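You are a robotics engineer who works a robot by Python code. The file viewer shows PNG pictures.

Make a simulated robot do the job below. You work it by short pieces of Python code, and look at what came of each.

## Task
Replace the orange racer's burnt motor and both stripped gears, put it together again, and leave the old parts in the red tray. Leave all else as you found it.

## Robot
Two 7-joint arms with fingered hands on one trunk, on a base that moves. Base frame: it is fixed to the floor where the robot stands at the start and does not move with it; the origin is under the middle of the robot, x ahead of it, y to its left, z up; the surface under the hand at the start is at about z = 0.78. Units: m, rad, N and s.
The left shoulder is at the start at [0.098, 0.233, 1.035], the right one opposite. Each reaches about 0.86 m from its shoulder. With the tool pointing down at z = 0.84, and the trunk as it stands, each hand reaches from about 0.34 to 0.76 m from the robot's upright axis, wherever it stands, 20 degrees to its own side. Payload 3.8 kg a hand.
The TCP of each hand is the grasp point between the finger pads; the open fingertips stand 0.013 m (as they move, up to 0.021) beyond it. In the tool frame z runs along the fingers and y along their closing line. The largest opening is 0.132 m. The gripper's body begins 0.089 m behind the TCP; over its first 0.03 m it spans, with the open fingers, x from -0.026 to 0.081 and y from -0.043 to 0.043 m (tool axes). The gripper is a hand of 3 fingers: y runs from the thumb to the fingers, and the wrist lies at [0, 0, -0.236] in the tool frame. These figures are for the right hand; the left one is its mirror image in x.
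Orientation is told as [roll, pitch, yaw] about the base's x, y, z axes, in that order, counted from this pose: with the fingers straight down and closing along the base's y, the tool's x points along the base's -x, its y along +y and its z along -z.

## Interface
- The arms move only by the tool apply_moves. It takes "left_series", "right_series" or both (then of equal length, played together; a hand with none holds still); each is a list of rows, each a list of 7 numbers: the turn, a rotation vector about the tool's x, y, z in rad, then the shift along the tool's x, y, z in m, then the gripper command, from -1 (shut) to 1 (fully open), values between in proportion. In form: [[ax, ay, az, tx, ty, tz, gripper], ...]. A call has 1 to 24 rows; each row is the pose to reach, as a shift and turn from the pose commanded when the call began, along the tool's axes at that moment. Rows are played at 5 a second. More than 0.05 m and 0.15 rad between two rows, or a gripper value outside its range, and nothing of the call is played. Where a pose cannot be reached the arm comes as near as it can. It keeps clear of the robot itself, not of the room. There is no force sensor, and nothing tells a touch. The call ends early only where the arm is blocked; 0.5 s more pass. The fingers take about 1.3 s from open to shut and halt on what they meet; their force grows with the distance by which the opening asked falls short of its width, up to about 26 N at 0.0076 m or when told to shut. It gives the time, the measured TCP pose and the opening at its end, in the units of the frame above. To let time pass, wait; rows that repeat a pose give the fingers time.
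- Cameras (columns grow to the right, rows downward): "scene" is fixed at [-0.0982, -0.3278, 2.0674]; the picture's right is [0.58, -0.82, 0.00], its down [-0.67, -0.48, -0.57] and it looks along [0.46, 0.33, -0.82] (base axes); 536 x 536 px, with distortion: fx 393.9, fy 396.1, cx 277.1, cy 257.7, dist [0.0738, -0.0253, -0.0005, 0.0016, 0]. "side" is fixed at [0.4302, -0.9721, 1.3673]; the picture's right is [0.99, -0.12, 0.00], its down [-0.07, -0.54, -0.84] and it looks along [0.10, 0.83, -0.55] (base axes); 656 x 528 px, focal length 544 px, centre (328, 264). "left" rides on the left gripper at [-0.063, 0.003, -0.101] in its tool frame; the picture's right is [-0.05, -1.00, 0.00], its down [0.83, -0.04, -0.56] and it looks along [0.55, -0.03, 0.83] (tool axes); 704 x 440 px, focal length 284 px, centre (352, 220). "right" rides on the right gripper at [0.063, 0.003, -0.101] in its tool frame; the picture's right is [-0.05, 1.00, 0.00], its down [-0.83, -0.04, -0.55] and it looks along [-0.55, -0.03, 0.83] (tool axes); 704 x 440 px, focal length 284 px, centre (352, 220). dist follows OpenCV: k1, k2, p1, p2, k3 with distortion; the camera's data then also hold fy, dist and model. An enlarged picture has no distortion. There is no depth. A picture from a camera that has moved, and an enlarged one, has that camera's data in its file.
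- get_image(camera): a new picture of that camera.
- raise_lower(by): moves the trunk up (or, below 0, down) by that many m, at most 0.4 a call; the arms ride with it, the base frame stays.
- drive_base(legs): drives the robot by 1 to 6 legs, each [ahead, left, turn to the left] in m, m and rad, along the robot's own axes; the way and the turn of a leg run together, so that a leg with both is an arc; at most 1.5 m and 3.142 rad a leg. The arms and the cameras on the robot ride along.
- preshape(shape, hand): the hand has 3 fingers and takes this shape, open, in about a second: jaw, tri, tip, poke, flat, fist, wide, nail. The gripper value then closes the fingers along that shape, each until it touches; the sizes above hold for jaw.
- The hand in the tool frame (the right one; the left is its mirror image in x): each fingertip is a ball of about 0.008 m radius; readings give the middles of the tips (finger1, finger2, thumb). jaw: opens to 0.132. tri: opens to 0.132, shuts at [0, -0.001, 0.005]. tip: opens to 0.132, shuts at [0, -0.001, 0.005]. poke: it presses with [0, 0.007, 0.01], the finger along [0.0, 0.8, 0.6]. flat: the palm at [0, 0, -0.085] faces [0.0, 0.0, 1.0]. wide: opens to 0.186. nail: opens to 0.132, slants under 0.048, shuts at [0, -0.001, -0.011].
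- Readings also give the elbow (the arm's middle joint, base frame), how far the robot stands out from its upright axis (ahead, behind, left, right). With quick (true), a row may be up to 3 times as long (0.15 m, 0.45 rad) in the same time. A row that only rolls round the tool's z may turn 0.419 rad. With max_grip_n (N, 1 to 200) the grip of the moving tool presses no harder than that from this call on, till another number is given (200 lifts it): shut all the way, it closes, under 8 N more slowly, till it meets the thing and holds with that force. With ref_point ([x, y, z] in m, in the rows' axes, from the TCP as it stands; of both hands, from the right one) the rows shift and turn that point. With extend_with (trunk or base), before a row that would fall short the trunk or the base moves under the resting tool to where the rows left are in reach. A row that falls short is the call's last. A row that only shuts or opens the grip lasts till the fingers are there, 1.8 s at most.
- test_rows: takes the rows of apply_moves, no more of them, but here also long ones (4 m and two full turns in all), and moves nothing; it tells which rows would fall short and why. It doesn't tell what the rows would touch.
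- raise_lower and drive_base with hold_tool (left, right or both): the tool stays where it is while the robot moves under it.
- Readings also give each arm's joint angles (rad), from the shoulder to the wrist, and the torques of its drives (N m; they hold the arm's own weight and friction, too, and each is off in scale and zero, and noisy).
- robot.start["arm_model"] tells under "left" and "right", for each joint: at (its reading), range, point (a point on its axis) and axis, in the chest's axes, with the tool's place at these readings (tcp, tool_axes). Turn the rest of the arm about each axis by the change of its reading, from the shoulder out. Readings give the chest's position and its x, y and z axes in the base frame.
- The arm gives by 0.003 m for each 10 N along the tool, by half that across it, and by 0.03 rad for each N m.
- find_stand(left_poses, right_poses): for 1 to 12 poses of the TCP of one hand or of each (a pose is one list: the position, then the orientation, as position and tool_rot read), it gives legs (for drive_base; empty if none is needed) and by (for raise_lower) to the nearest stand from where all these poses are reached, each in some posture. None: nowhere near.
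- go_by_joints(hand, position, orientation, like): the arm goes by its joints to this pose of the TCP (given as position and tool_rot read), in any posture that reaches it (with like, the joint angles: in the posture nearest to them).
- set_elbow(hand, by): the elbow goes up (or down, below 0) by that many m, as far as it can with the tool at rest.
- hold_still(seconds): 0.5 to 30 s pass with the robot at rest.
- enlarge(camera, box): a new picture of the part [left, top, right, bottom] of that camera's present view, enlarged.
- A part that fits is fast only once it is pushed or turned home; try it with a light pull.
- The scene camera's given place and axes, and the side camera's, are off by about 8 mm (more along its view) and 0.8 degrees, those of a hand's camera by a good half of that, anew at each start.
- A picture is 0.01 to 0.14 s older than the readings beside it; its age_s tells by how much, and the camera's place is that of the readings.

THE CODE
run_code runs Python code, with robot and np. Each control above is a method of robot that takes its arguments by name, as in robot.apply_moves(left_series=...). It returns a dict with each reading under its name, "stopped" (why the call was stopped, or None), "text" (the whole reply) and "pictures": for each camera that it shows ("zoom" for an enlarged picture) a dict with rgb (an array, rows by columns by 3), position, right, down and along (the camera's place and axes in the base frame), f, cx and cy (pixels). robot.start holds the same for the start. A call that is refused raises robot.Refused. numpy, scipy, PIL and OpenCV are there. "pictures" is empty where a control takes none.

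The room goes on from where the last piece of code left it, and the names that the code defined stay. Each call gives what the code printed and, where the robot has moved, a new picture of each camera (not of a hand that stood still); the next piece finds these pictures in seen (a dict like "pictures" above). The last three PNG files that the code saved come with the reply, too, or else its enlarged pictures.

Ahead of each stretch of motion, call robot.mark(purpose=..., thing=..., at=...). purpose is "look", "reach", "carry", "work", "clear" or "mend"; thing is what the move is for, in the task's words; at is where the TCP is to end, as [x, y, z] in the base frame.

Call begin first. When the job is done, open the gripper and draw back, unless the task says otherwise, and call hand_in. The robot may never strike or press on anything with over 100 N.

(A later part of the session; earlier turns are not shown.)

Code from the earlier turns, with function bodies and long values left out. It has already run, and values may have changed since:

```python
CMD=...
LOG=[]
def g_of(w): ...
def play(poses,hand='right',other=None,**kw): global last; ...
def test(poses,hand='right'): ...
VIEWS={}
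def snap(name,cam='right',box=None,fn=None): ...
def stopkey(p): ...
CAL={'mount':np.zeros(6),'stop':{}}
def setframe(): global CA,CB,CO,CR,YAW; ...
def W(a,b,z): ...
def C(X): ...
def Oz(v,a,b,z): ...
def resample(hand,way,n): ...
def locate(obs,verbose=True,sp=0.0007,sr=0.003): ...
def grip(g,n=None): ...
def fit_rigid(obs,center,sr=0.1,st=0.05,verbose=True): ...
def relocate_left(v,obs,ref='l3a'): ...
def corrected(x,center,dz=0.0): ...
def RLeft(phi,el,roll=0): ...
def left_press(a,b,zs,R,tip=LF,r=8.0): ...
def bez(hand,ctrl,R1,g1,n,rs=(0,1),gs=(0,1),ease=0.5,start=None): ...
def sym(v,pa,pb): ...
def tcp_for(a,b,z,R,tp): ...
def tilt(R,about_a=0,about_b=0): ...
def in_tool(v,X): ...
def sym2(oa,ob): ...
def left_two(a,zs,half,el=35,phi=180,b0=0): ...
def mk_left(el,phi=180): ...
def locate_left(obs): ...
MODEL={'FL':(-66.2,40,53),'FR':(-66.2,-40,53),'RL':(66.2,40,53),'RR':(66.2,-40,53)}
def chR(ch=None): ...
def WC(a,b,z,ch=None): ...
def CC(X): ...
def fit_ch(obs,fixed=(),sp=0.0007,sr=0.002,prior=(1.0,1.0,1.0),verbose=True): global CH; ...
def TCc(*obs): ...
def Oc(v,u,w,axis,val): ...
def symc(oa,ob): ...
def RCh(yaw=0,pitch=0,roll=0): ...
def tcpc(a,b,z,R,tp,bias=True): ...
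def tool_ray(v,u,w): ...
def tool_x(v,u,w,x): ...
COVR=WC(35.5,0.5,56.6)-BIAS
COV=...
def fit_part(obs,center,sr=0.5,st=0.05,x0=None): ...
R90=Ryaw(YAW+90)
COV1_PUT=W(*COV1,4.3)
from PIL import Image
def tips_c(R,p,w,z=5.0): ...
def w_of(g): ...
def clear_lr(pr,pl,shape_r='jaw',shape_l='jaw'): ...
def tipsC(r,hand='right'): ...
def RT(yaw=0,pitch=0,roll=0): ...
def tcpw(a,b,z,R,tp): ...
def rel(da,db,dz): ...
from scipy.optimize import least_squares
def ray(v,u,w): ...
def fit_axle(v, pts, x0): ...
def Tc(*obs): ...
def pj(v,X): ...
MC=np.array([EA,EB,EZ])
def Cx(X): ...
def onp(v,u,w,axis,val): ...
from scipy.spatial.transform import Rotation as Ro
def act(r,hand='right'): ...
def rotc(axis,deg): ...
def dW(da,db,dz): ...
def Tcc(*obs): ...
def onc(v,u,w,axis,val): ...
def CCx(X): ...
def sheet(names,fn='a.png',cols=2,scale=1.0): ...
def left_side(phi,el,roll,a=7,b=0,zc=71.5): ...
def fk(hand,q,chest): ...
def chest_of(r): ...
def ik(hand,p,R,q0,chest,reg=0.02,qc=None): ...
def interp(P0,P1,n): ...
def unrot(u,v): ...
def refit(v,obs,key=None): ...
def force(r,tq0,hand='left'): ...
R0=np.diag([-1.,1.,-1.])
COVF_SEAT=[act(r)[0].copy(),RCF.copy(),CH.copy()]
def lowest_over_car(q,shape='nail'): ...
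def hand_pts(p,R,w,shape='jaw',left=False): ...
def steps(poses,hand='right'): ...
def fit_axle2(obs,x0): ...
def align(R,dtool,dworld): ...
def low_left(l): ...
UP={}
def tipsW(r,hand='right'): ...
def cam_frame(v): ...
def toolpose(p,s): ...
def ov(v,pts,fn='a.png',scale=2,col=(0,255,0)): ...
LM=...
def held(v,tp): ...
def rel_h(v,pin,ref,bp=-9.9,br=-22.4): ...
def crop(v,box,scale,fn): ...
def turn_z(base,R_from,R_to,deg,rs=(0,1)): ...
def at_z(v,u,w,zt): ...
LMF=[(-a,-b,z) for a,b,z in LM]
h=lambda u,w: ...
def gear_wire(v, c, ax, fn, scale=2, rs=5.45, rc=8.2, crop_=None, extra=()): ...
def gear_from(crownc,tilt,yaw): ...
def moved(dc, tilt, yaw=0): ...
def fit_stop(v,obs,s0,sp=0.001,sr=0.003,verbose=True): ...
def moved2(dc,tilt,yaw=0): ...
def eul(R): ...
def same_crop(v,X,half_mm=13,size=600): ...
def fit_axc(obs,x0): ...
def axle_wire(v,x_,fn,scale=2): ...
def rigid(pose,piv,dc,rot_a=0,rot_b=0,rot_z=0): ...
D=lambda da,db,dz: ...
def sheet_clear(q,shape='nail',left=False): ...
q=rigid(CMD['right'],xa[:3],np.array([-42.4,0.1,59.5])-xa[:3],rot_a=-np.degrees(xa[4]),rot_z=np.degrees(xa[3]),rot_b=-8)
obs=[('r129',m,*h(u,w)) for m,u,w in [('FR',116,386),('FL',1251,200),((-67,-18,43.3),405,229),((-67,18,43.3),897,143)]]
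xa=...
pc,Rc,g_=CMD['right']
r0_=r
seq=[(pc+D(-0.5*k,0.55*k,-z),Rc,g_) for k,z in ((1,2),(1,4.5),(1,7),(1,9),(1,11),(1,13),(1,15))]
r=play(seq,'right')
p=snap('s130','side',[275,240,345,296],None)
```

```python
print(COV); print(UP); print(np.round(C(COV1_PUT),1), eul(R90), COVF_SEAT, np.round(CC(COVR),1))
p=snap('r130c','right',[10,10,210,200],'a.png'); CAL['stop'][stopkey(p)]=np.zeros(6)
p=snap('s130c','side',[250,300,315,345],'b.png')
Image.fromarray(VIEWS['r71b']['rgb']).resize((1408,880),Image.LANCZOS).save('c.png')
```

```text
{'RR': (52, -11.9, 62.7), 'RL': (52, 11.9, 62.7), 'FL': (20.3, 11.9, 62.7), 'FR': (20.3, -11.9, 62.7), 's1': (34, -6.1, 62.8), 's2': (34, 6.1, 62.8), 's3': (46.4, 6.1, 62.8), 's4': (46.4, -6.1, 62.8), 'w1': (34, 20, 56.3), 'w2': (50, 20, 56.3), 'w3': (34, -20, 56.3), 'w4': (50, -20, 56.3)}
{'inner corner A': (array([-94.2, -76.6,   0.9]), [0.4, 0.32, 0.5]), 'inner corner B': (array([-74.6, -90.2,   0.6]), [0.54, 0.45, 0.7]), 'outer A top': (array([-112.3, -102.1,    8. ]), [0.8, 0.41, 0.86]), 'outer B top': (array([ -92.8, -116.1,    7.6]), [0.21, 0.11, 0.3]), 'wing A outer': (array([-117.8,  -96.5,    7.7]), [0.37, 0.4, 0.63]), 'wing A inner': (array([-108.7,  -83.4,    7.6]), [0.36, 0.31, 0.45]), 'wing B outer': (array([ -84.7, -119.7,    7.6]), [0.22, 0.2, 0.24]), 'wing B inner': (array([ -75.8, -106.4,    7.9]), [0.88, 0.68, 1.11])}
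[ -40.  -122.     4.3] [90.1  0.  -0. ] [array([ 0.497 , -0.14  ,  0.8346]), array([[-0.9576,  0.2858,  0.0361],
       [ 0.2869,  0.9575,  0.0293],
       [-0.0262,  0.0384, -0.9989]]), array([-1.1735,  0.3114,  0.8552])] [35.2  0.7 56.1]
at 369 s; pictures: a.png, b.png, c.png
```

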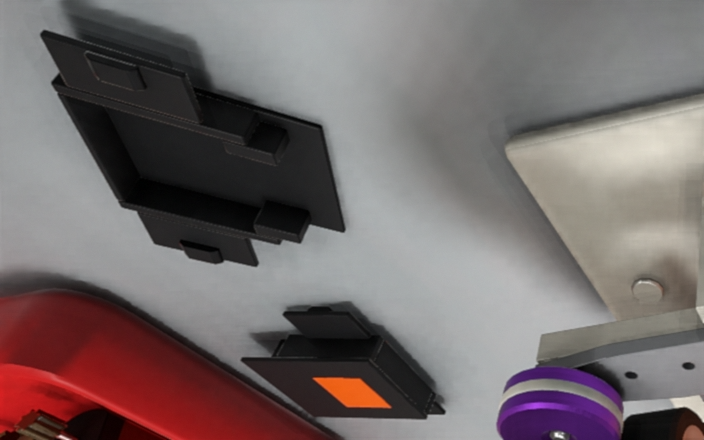

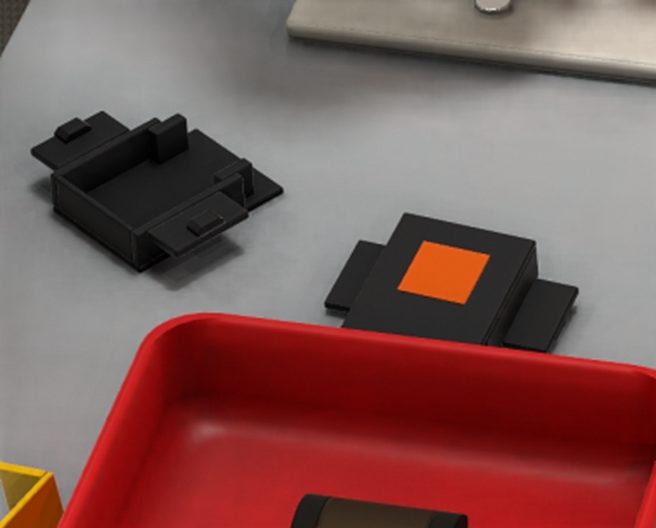

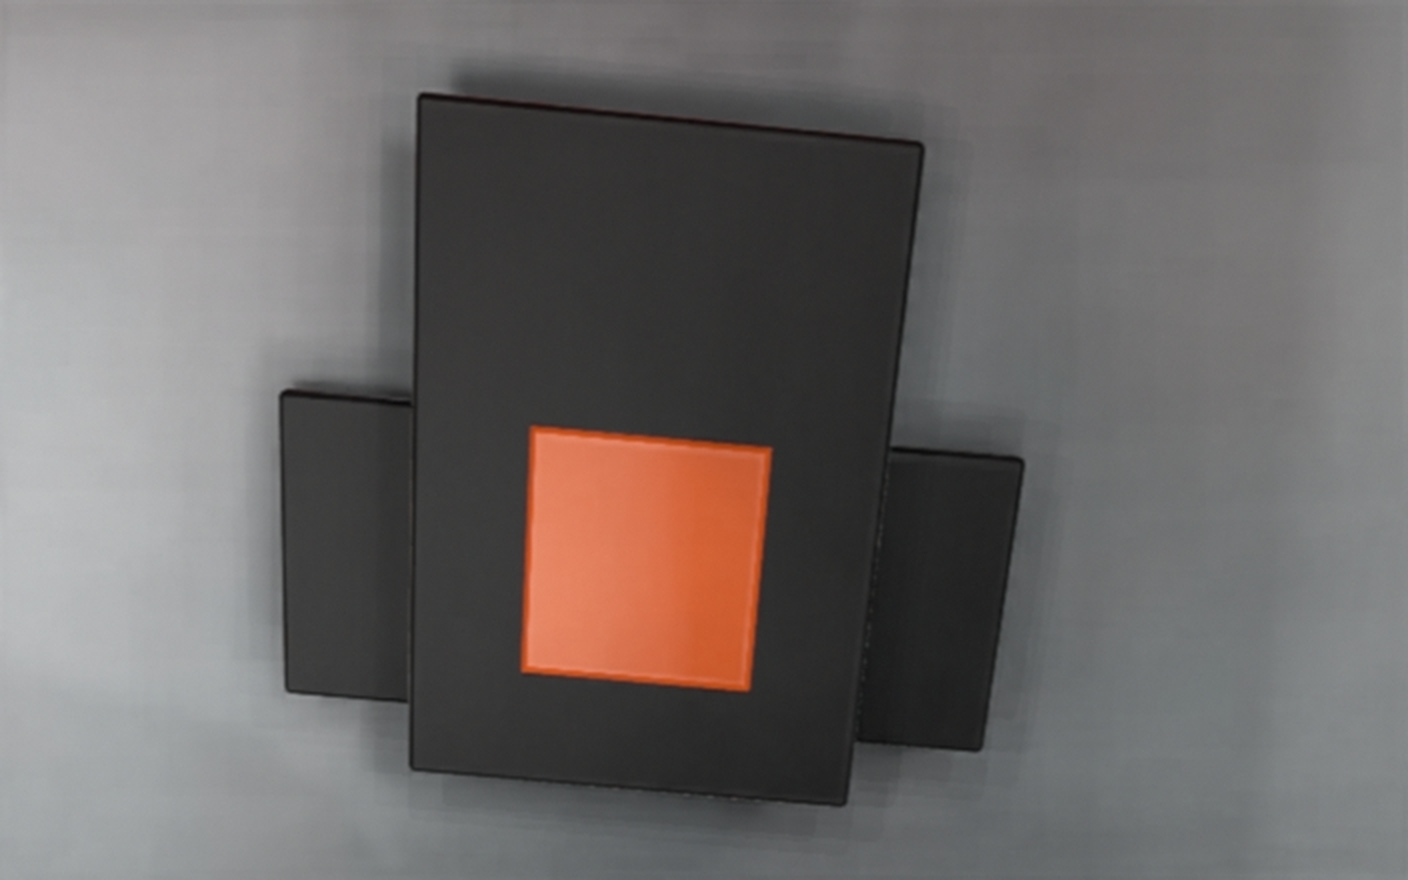

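```python
def fit_pose(obs,Ri,ti,frame='W',wt={}):
    """obs (view, part xyz mm, u, v); part -> table ('W') or chassis ('C') frame: t+R@X"""
    F=W if frame=='W' else WC
    def f(x):
        R=Ro.from_rotvec(x[:3]).as_matrix()@Ri
        return np.concatenate([(pj(v,F(*(x[3:]+R@np.array(X,float))))[0]-[a,b])*wt.get(v,1) for v,X,a,b in obs])
    sol=least_squares(f,np.r_[0,0,0,ti].astype(float),x_scale=[.02,.02,.02,1,1,1]); R=Ro.from_rotvec(sol.x[:3]).as_matrix()@Ri
    print('t',np.round(sol.x[3:],2),'zyx',np.round(Ro.from_matrix(R).as_euler('ZYX',degrees=True),1),'res',np.round(sol.fun,0))
    return R,sol.x[3:]
CVC=np.array([36.2,0,62.7]); cv_=lambda k:np.array(COV[k],float)-CVC
o1=[('r71b',cv_(k),*h(u,w)) for k,u,w in [('FR',418,97),('FL',923,146),('RL',846,804),('RR',410,769),('s1',531,426),('s2',772,448),('s3',750,690),('s4',521,672),('w1',1023,461),('w2',980,750),('w3',280,393),('w4',286,692)]]
o2=[('s130c',cv_(k),u,w) for k,u,w in [('RL',404,213),('RR',536,240),('s3',424,241),('s4',490,255),('s1',466,304),('s2',398,290),('w2',358,240),('w1',324,304),('w4',579,288),('w3',548,350)]]
Rz=lambda d_:Ro.from_euler('z',d_,degrees=True).as_matrix()
Rc1,tc1=fit_pose(o1,Rz(90),(-40,-122,11)); _=fit_pose(o2,Rz(90),(-40,-122,11)); Rc1,tc1=fit_pose(o1+o2,Rz(90),(-40,-122,11),wt={'s130c':0.5})
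for i in range(44,60):
    l=LOG[i]; hd=l[0]
    print(i, hd, l[2]['t'], l[2][hd+'_shape'], np.round(CC(l[1][0]),1), eul(l[1][1]), round(w_of(l[1][2]),1), l[2][hd+'_grip_width'])
print([(k,int(VIEWS[k]['f']),[float(x) for x in np.round(CC(VIEWS[k]['cmd'][0]),0)]) for k in VIEWS if k[0]=='r' and k[1:3].isdigit() and not k[1:4].isdigit() and (46<=int(k[1:3])<=54 or 67<=int(k[1:3])<=71)])
```

```text
t [ -39.56 -121.38    7.97] zyx [82.3 -6.8 -0.2] res [ 1.  1. -1.  1. -1.  0.  1. -0.  0. -1. -0. -1. -0.  1.  0.  1.  1. -2.  0.  1. -0. -2. -1.  1.]
t [ -39.14 -121.8     9.68] zyx [83.  -4.5 -0.1] res [-0.  1.  0.  1.  0.  1.  2.  1.  0.  1. -0.  0. -0.  0. -1. -1.  0. -2. -1. -0.]
t [ -39.58 -121.48    8.62] zyx [82.3 -6.3 -0.2] res [-0.  1. -0.  1. -0.  1.  0.  1. -0. -1.  0. -1. -0.  2. -0.  2.  2. -2.  1.  2. -2. -2. -2.  1. -0.  1. -1.  1. -1.  1.  0.  1. -1.  2. -1.  2. -0.  0. -1.
  0. -1. -0. -2.  2.]
44 right 100.5 tip [-107.9 -216.    27.4] [ 9.5 18.  -0. ] 43.0 0.0458
45 right 101.7 tip [-107.9 -216.    16.9] [ 9.5 18.  -0. ] 43.0 0.0458
46 right 103.6 tip [-107.9 -216.    16.9] [ 9.5 18.  -0. ] 70.0 0.0696
47 right 105.1 tip [ -84.6 -200.3   80. ] [ 0.1  8.  -0. ] 110.0 0.1046
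48 right 109.8 nail [35.6  0.1 96. ] [ 1.1  0.  -0. ] 30.0 0.0296
49 right 111.7 nail [35.2  0.7 56.1] [ 0.7  0.  -0. ] 24.0 0.0246
50 right 113.3 nail [35.2  0.7 56.1] [ 0.7  0.  -0. ] 8.0 0.0168
51 right 115.9 nail [35.2  0.7 63.1] [ 0.7  0.  -0. ] 8.0 0.0075
52 right 118.7 nail [35.2  0.7 63.1] [ 0.7  0.  -0. ] 34.0 0.0317
53 right 120.2 nail [35.1 -4.7 59.7] [4.5 5.4 4.8] 28.0 0.0271
54 right 121.2 nail [35.1 -4.7 59.7] [4.5 5.4 4.8] 12.0 0.018
55 right 123.6 nail [47.1 -4.7 83.7] [ 0.7  0.  -0. ] 12.0 0.0169
56 right 127.5 nail [ -39.7 -122.2    9. ] [90.1  0.  -0. ] 12.0 0.0161
57 right 128.3 nail [ -39.7 -122.2    4.3] [90.1  0.  -0. ] 12.0 0.0157
58 right 129.8 nail [ -39.7 -122.2    4.3] [90.1  0.  -0. ] 30.0 0.0285
59 right 133.8 nail [44.2  0.2 82.7] [ 8.3 15.  -0.2] 92.0 0.0881
[('r54full', 283, [-40.0, -122.0, 4.0]), ('r68b', 1249, [-36.0, 1.0, 64.0]), ('r70f', 283, [-36.0, -0.0, 63.0]), ('r71f', 283, [-42.0, -75.0, 6.0]), ('r71b', 960, [-42.0, -75.0, 6.0])]
at 369 s; pictures: none, as the robot has not moved
```

```python
pc,Rc,g_=CMD['right']
robot.mark(purpose='clear',thing='front axle',at=list(pc+D(0,0,45)))
r=play([(pc+D(0,0,3.5),Rc,g_),(pc+D(0,0,3.5),Rc,g_of(0.088))],'right')
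def part_to_hand(Rp,roll=0,pitch=0,yaw=0,frame='W'):
    M=MC.T if frame=='W' else chR()
    return M@Rp@Ro.from_euler('x',roll,degrees=True).as_matrix()@Ro.from_euler('y',pitch,degrees=True).as_matrix()@Ro.from_euler('z',yaw,degrees=True).as_matrix()@R0
print(np.abs(part_to_hand(np.eye(3))-RT(0,0,0)).max(), np.abs(CR@R0-RT(0,0,0)).max())
```

```text
t 370.9 right pos [ 0.4937 -0.1397  0.8333] err mm [0.6 0.9 0.5] rot err mrad [-1. -2.  3.] w 0.0879 stopped None
1.1102230246251565e-16 1.1102230246251565e-16
at 371 s; pictures: scene, right, side
```

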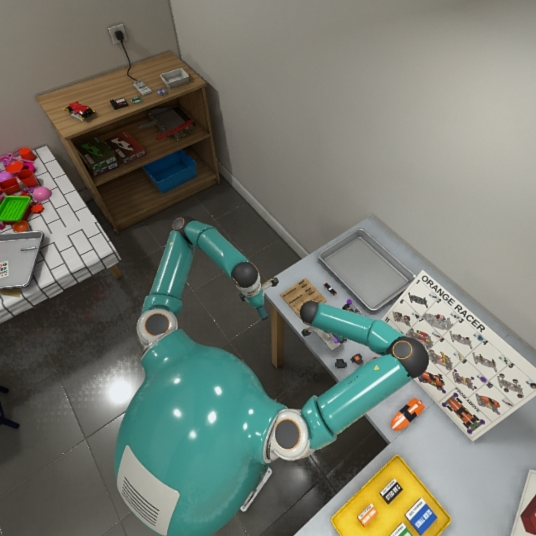

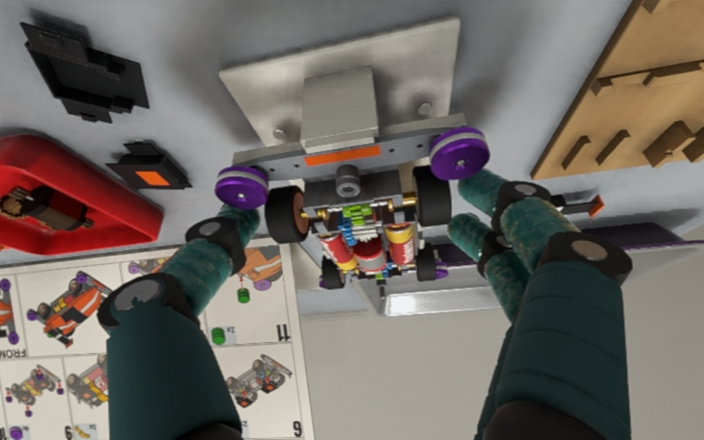

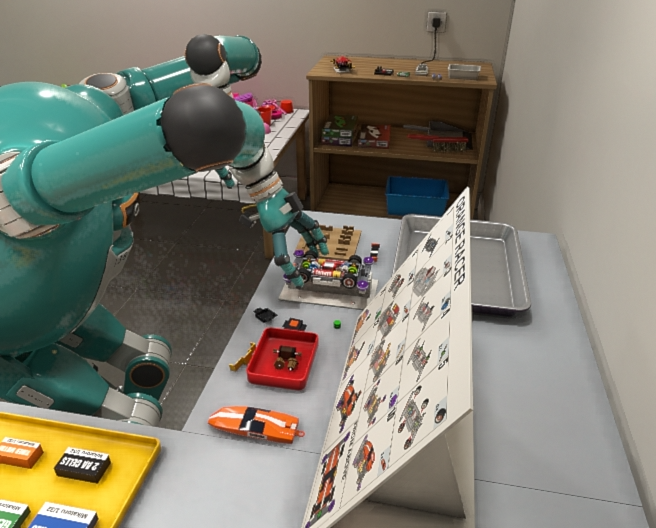

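```python
RCV=part_to_hand(Rc1,roll=1.5)
GRIP1=W(*(tc1+Rc1@np.array([0.4,0.0,-5.6])))
hov=GRIP1+dW(0,0,20)
pc,Rc,g_=CMD['right']
seq=bez('right',[pc+dW(3,0,65),pc+dW(0,-70,75),hov+dW(0,0,70),hov],RCV,g_of(0.029),16,rs=(0.13,0.92),gs=(0.25,0.85),ease=0.6)
print(steps(seq,'right')); test(seq,'right')
print([lowest_over_car(q) for q in seq]); print([sheet_clear(q) for q in seq]); print([tuple(float(x) for x in np.round(C(q[0]))) for q in seq])
```

```text
(np.float64(0.016444933144254655), np.float64(0.12899404144311233))
every row is in reach
right fingertips at the last pose, as now bent (base frame): [[0.405, -0.242, 0.798], [0.416, -0.221, 0.8], [0.505, -0.276, 0.799]]
[41.2, 50.1, 59.7, 69.9, 78.9, 84.9, 86.6, 84.1, 84.4, None, None, None, None, None, None, None]
[113.0, 116.7, 116.4, 115.7, 115.3, 114.4, 112.3, 108.7, 103.9, 98.3, 91.6, 83.8, 77.1, 70.7, 64.9, 61.7]
[(-39.0, -2.0, 59.0), (-38.0, -3.0, 68.0), (-38.0, -7.0, 79.0), (-38.0, -14.0, 90.0), (-38.0, -24.0, 99.0), (-38.0, -38.0, 105.0), (-38.0, -54.0, 107.0), (-38.0, -71.0, 104.0), (-39.0, -85.0, 97.0), (-39.0, -98.0, 87.0), (-39.0, -107.0, 75.0), (-39.0, -114.0, 62.0), (-39.0, -118.0, 49.0), (-39.0, -120.0, 38.0), (-39.0, -120.0, 30.0), (-39.0, -120.0, 23.0)]
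at 371 s; pictures: scene, side
```

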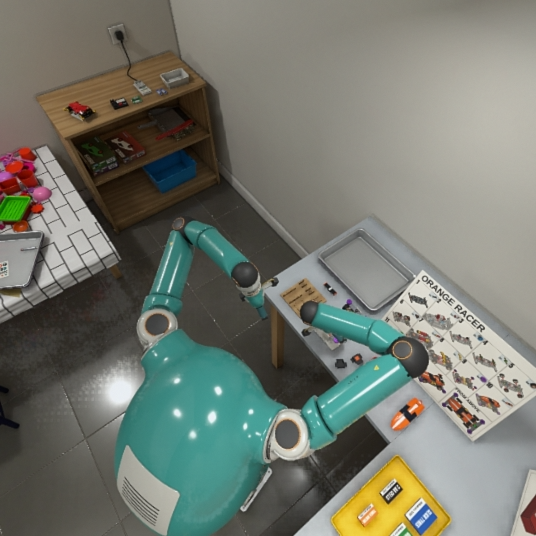

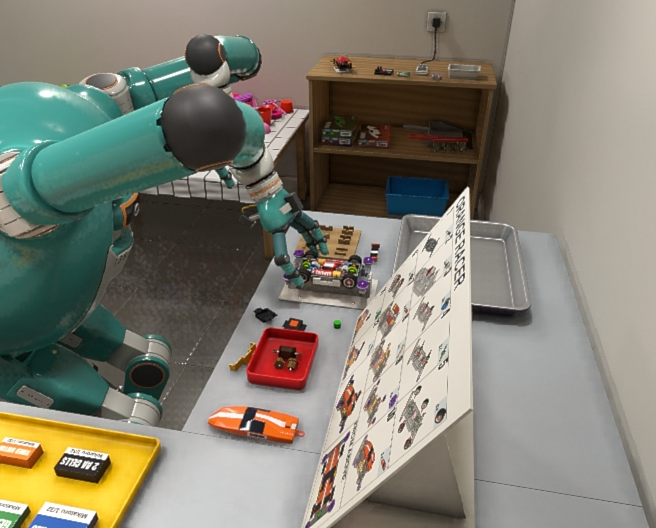

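```python
seq=bez('right',[pc+dW(3,3,80),pc+dW(0,-60,75),hov+dW(0,0,70),hov],RCV,g_of(0.029),16,rs=(0.15,0.92),gs=(0.25,0.85),ease=0.6)
robot.mark(purpose='reach',thing='rear gear cover',at=list(GRIP1))
r=play(seq,'right')
p=snap('r131','right',[262,120,442,232],None)
ov('r131',[W(*(tc1+Rc1@cv_(k))) for k in COV],'a.png')
p=snap('s131','side',[250,290,330,345],'b.png')
print(tipsW(r))
```

```text
t 374.6 right pos [ 0.4562 -0.2538  0.8052] err mm [-0.8 -0.   2.1] rot err mrad [ 5.  1. -3.] w 0.03 stopped None
[array([ -63.1, -130.7,   34.9]), array([ -61.5, -106.1,   38.1]), array([ -16.9, -124.9,   36.3])]
at 375 s; pictures: scene, right, side, a.png, b.png
```

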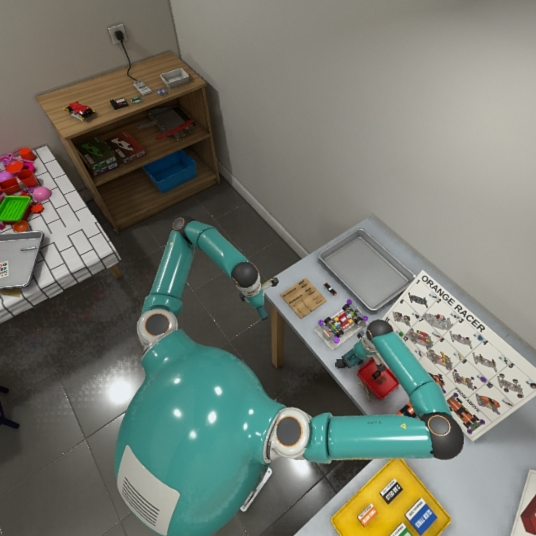

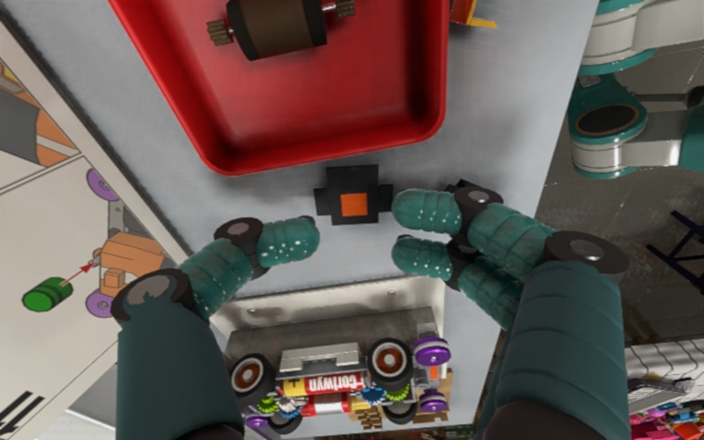

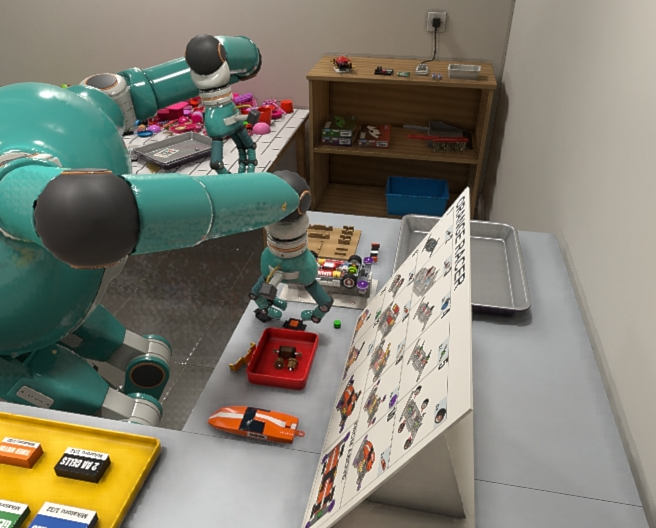

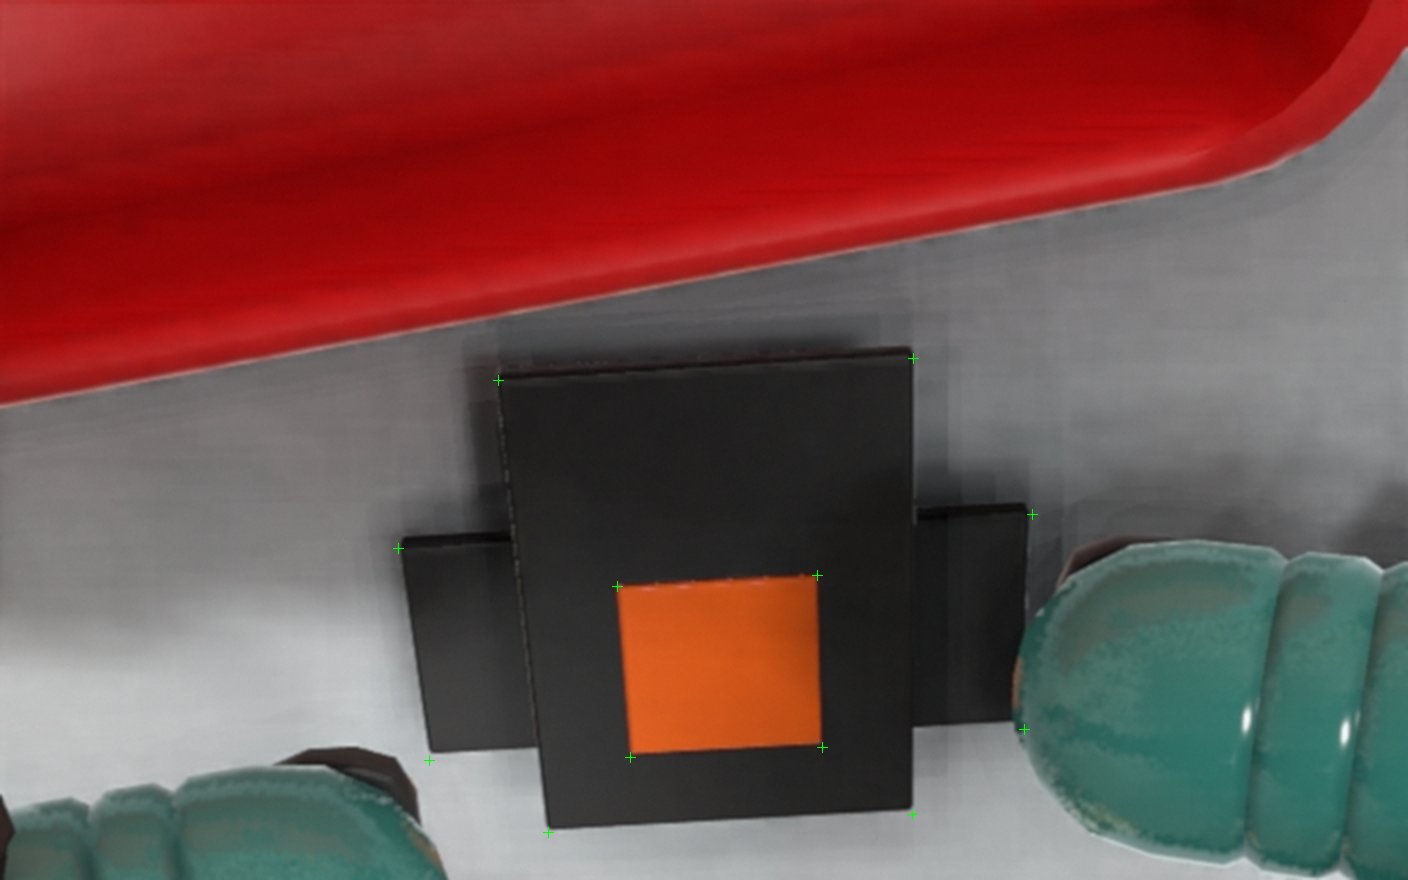

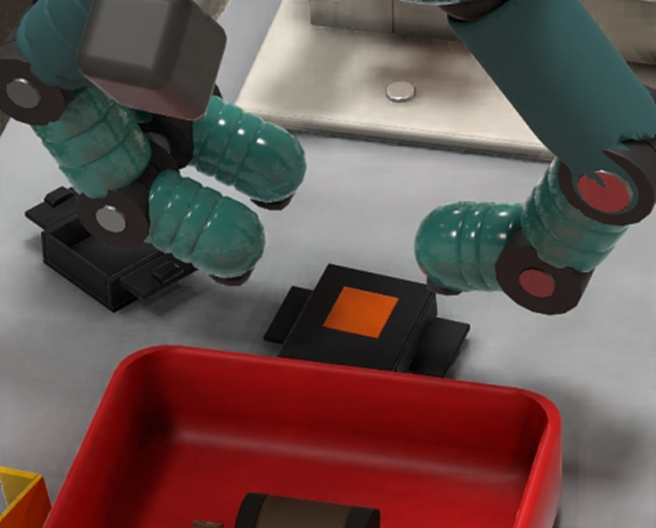

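```python
tgt=GRIP1+dW(0,0,-0.6)
seq=bez('right',[tgt],None,g_of(0.026),5,gs=(0.2,1))
r=play(seq+[(tgt,RCV,g_of(0.011))],'right',max_grip_n=9)
p=snap('r132','right',[262,150,442,262],None); p=snap('s132','side',[250,290,330,345],None)
print(tipsW(r))
sheet(['r132','s132'],'a.png')
```

```text
t 377.0 right pos [ 0.4571 -0.2531  0.7841] err mm [0.1 0.7 1.6] rot err mrad [ 4.  1. -4.] w 0.0183 stopped None
[array([ -56.6, -130.5,   14.3]), array([ -54.5, -107.2,   16.4]), array([ -20.7, -124.1,   15.5])]
at 377 s; pictures: scene, right, side, a.png
```

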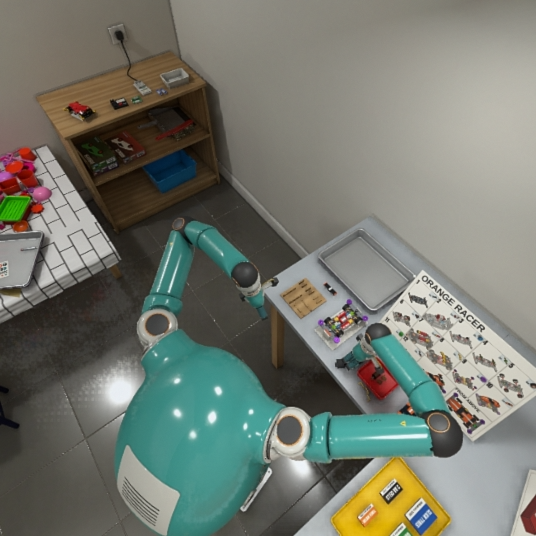

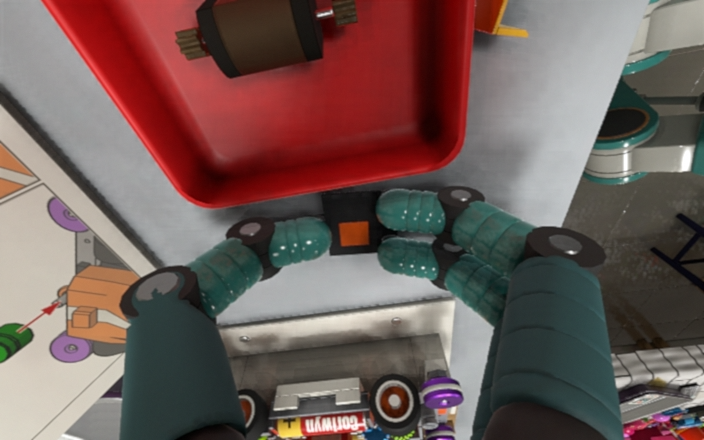

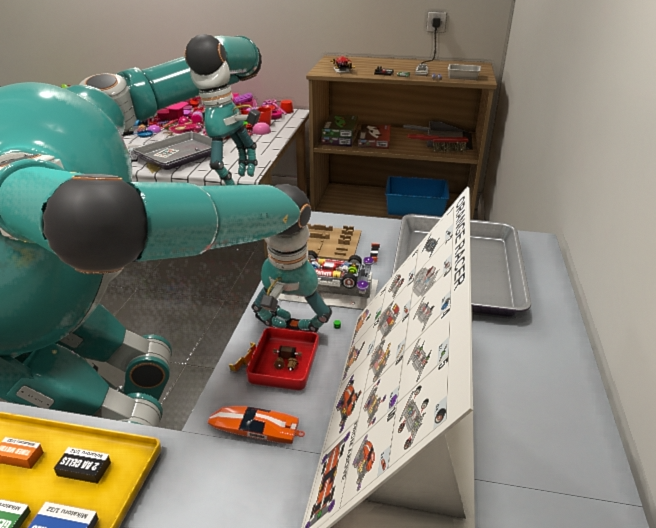

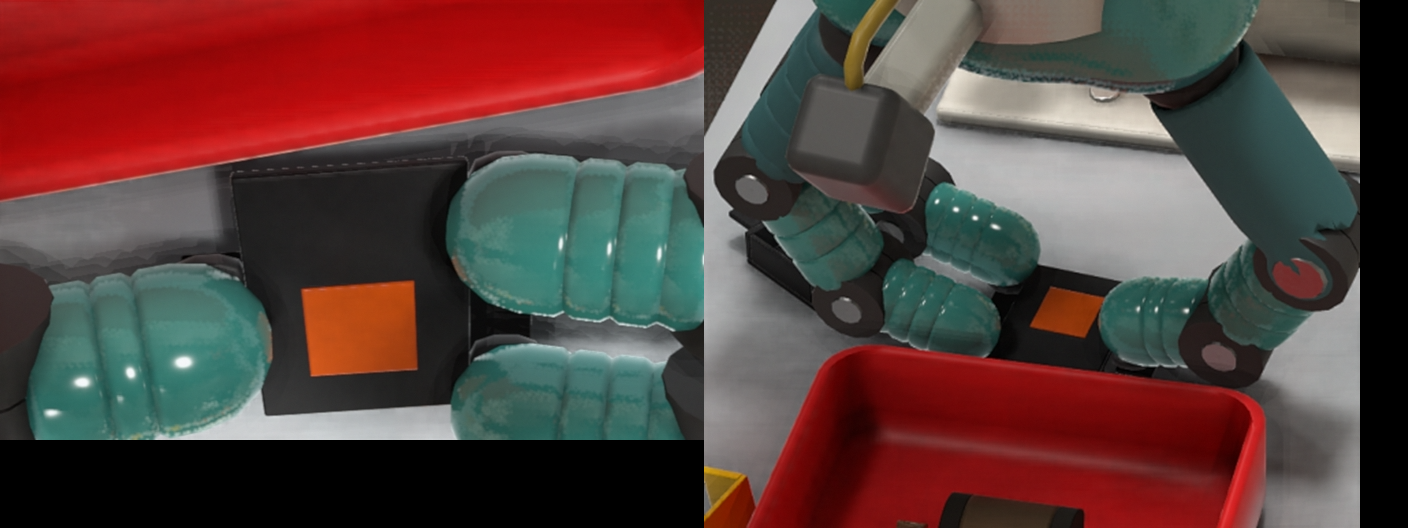

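```python
pc,Rc,g_=CMD['right']
robot.mark(purpose='carry',thing='rear gear cover',at=list(COVR))
r=play([(pc+dW(0,0,z),Rc,g_) for z in (3,8,15,23)],'right')
p=snap('r133','right',[262,160,442,272],None); p=snap('s133','side',[250,285,330,340],'b.png')
Image.fromarray(VIEWS['r133']['rgb']).resize((1408,880),Image.LANCZOS).save('a.png')
print(np.round(np.array(r['right_fingertips'])*1000,1))
```

```text
t 378.3 right pos [ 0.4565 -0.2526  0.8066] err mm [-0.5  1.2  1.1] rot err mrad [ 4.  1. -4.] w 0.0176 stopped None
[[ 11.7  15.8 -11.2]
 [-12.3  16.7 -11. ]
 [  0.4 -18.9 -12. ]]
at 378 s; pictures: scene, right, side, b.png, a.png
```

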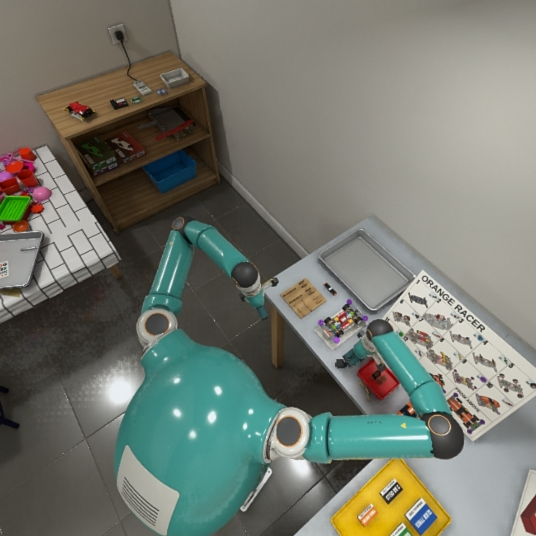

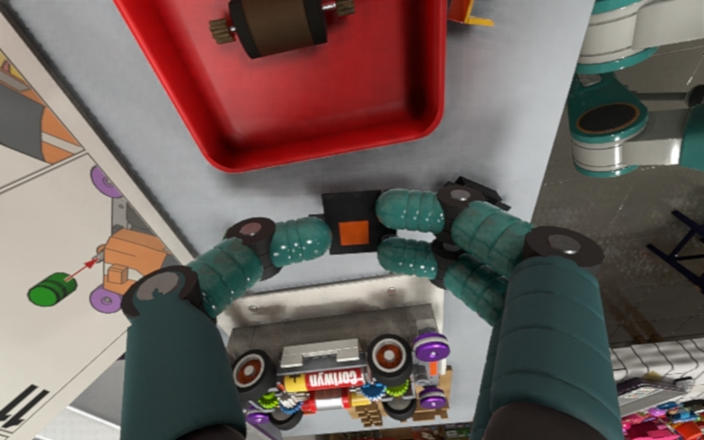

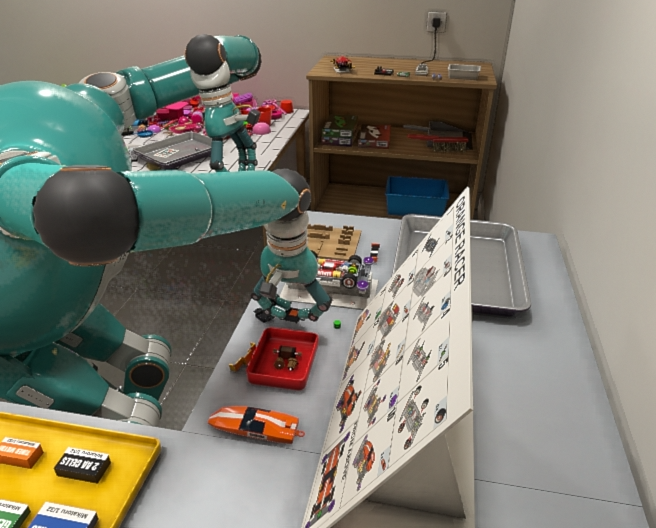

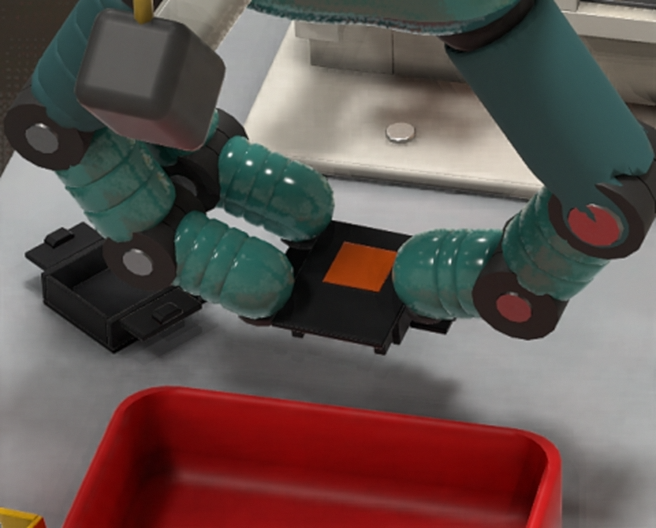

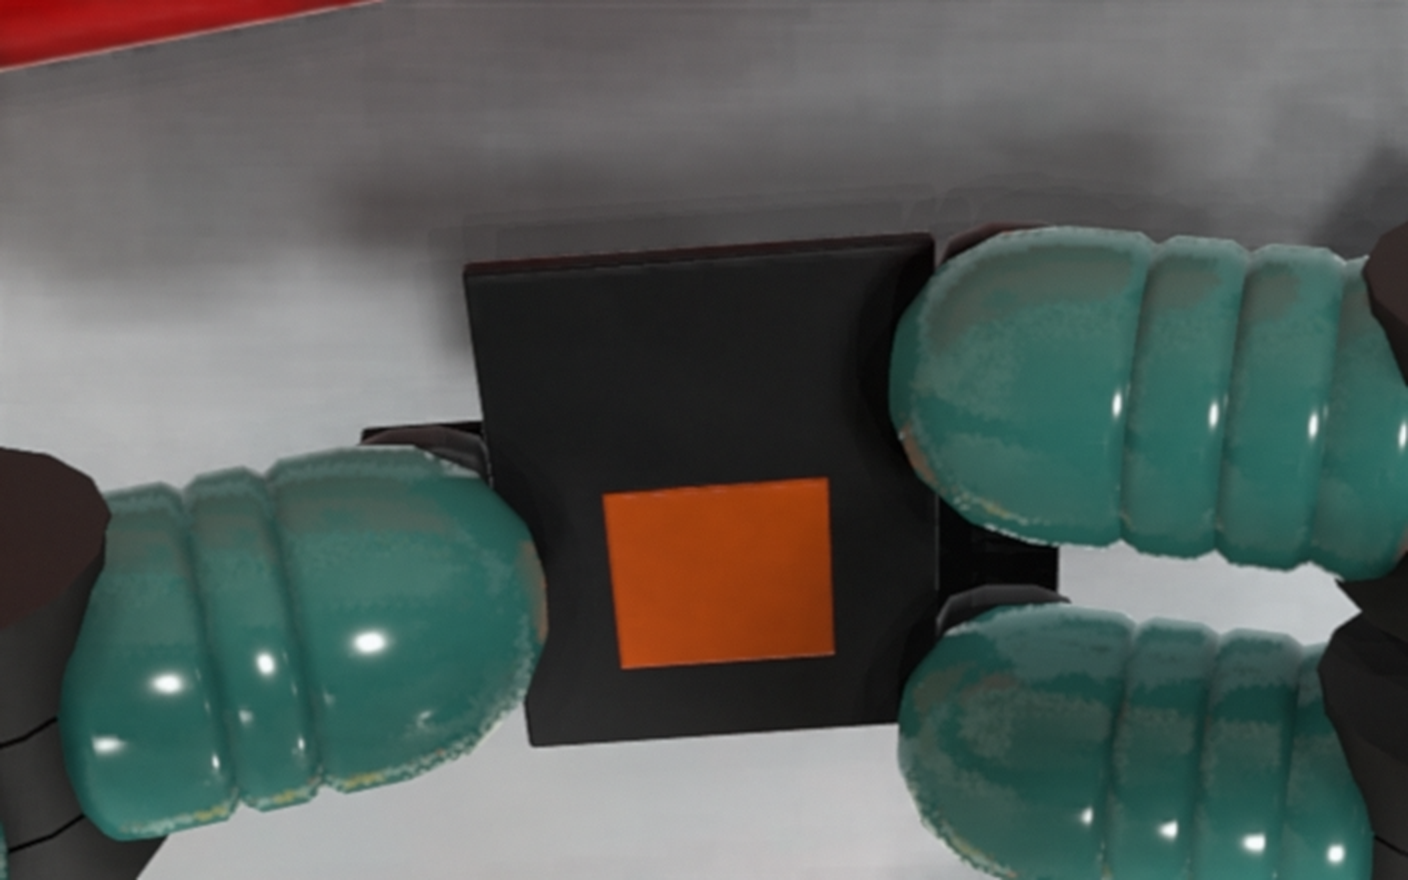

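```python
o1=[('r133',cv_(k),*h(u,w)) for k,u,w in [('FR',467,277),('FL',933,246),('RR',531,745),('s1',603,493),('s2',828,478),('s3',834,654),('s4',621,668),('w3',362,435)]]
o2=[('s133',cv_(k),u,w) for k,u,w in [('FL',272,324),('FR',384,347),('RL',333,222),('s1',380,293),('s2',323,280),('s3',346,242)]]
Ra_,ta_=fit_pose(o1,Rc1,tc1+[0,0,23]); _=fit_pose(o2,Rc1,tc1+[0,0,23]); Rb_,tb_=fit_pose(o1+o2,Rc1,tc1+[0,0,23],wt={'s133':0.5})
def to_tool(v,Rp,tp,frame='W'):
    p_=VIEWS[v]; pt,Rt=toolpose(p_,CAL['stop'].get(stopkey(p_),np.zeros(6)))
    M=MC.T if frame=='W' else chR(); F=W if frame=='W' else WC
    return Rt.T@M@Rp, Rt.T@(F(*tp)-pt)*1000
def hand_for(part_in_tool,Rp,tp,frame='C',off=(0,0,0.5)):
    """commanded hand pose that puts the held part at Rp,tp"""
    Rpt,tpt=part_in_tool; M=MC.T if frame=='W' else chR(); F=W if frame=='W' else WC
    Rh=M@Rp@Rpt.T; return F(*tp)-Rh@tpt/1000-dW(*off),Rh
CV_T=to_tool('r133',Ra_,ta_); print(np.round(CV_T[1],2), np.round(Ro.from_matrix(R0@CV_T[0]).as_euler('ZYX',degrees=True),1))
ph,Rh=hand_for(CV_T,np.eye(3),CVC+[0,0,15]); print(np.round(CC(ph),1),eul(Rh))
pc,Rc,g_=CMD['right']
seq=bez('right',[pc+dW(0,0,65),ph+dW(-20,-50,45),ph+dW(0,0,25),ph],Rh,None,14,rs=(0.05,0.9),ease=0.6)
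print(steps(seq,'right')); test(seq,'right')
print([lowest_over_car(q) for q in seq]); print([sheet_clear(q) for q in seq]); print([tuple(float(x) for x in np.round(C(q[0]))) for q in seq])
```

```text
t [ -38.9  -120.94   30.38] zyx [83.  -5.6  0.1] res [-1. -1.  1.  1.  0. -0. -0. -1. -0. -0. -0.  0.  0. -1. -0.  2.]
t [ -36.45 -127.47   36.4 ] zyx [82.1 -5.6 -1.5] res [-0. -1. -1. -2. -2. -2.  1.  1.  1.  3.  1.  1.]
t [ -38.85 -120.81   30.28] zyx [82.9 -5.6  0.2] res [-0. -0.  0.  2. -0. -0. -0. -1. -0.  0. -0.  1. -0. -0. -0.  2. -1.  1. -1.  1. -3.  0. -1.  2. -0.  3. -1.  2.]
[-0.15 -0.48 -4.91] [ 0.6  0.8 -1.1]
[36.1  0.6 72.3] [-0.6 -0.8  1.1]
(np.float64(0.017725984355375913), np.float64(0.12203871914518406))
every row is in reach
right fingertips at the last pose, as now bent (base frame): [[0.558, -0.142, 0.864], [0.581, -0.149, 0.864], [0.559, -0.179, 0.865]]
[None, None, None, None, None, 97.7, 98.0, 98.6, 100.1, 98.5, 94.8, 88.7, 80.9, 74.0]
[70.9, 76.2, 81.5, 85.7, 88.0, 87.6, 85.7, 82.6, 78.9, 76.0, 74.9, 74.9, 74.1, 71.5]
[(-39.0, -120.0, 33.0), (-38.0, -118.0, 43.0), (-35.0, -114.0, 54.0), (-30.0, -108.0, 66.0), (-23.0, -98.0, 77.0), (-15.0, -86.0, 86.0), (-5.0, -72.0, 93.0), (4.0, -58.0, 97.0), (13.0, -43.0, 98.0), (21.0, -29.0, 97.0), (28.0, -16.0, 93.0), (33.0, -7.0, 87.0), (35.0, -1.0, 79.0), (36.0, 1.0, 72.0)]
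at 378 s; pictures: scene, side
```

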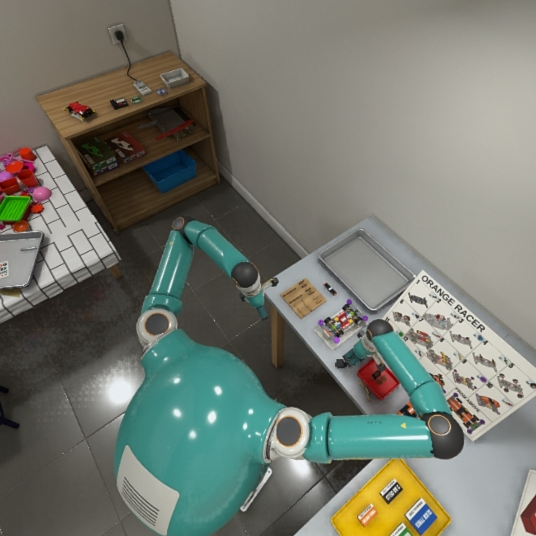

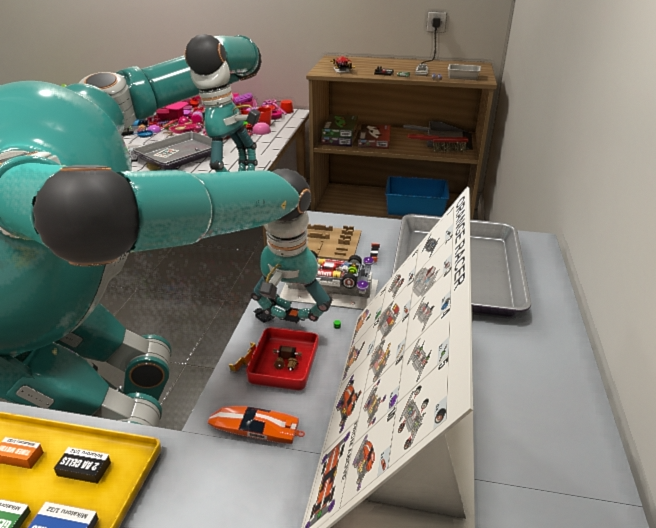

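```python
r=play(seq,'right')
p=snap('r134','right',[242,110,462,247],None)
ov('r134',[WC(*q) for q in LM]+[WC(*(np.array(COV[k])+[0,0,15])) for k in COV],'a.png')
p=snap('s134','side',[318,238,388,294],None)
ov('s134',[WC(*MODEL['RL']),WC(*MODEL['RR']),WC(61,0,66.8)]+[WC(*(np.array(COV[k])+[0,0,15])) for k in COV],'b.png')
print(np.round(np.array(r['right_fingertips'])*1000,1))
```

```text
t 381.5 right pos [ 0.5649 -0.1601  0.8543] err mm [-0.4  0.8  2. ] rot err mrad [-3. -4. -4.] w 0.0166 stopped None
[[ 11.7  15.8 -11.2]
 [-12.3  16.7 -11. ]
 [ -0.7 -18.9 -10.8]]
at 382 s; pictures: scene, right, side, a.png, b.png
```

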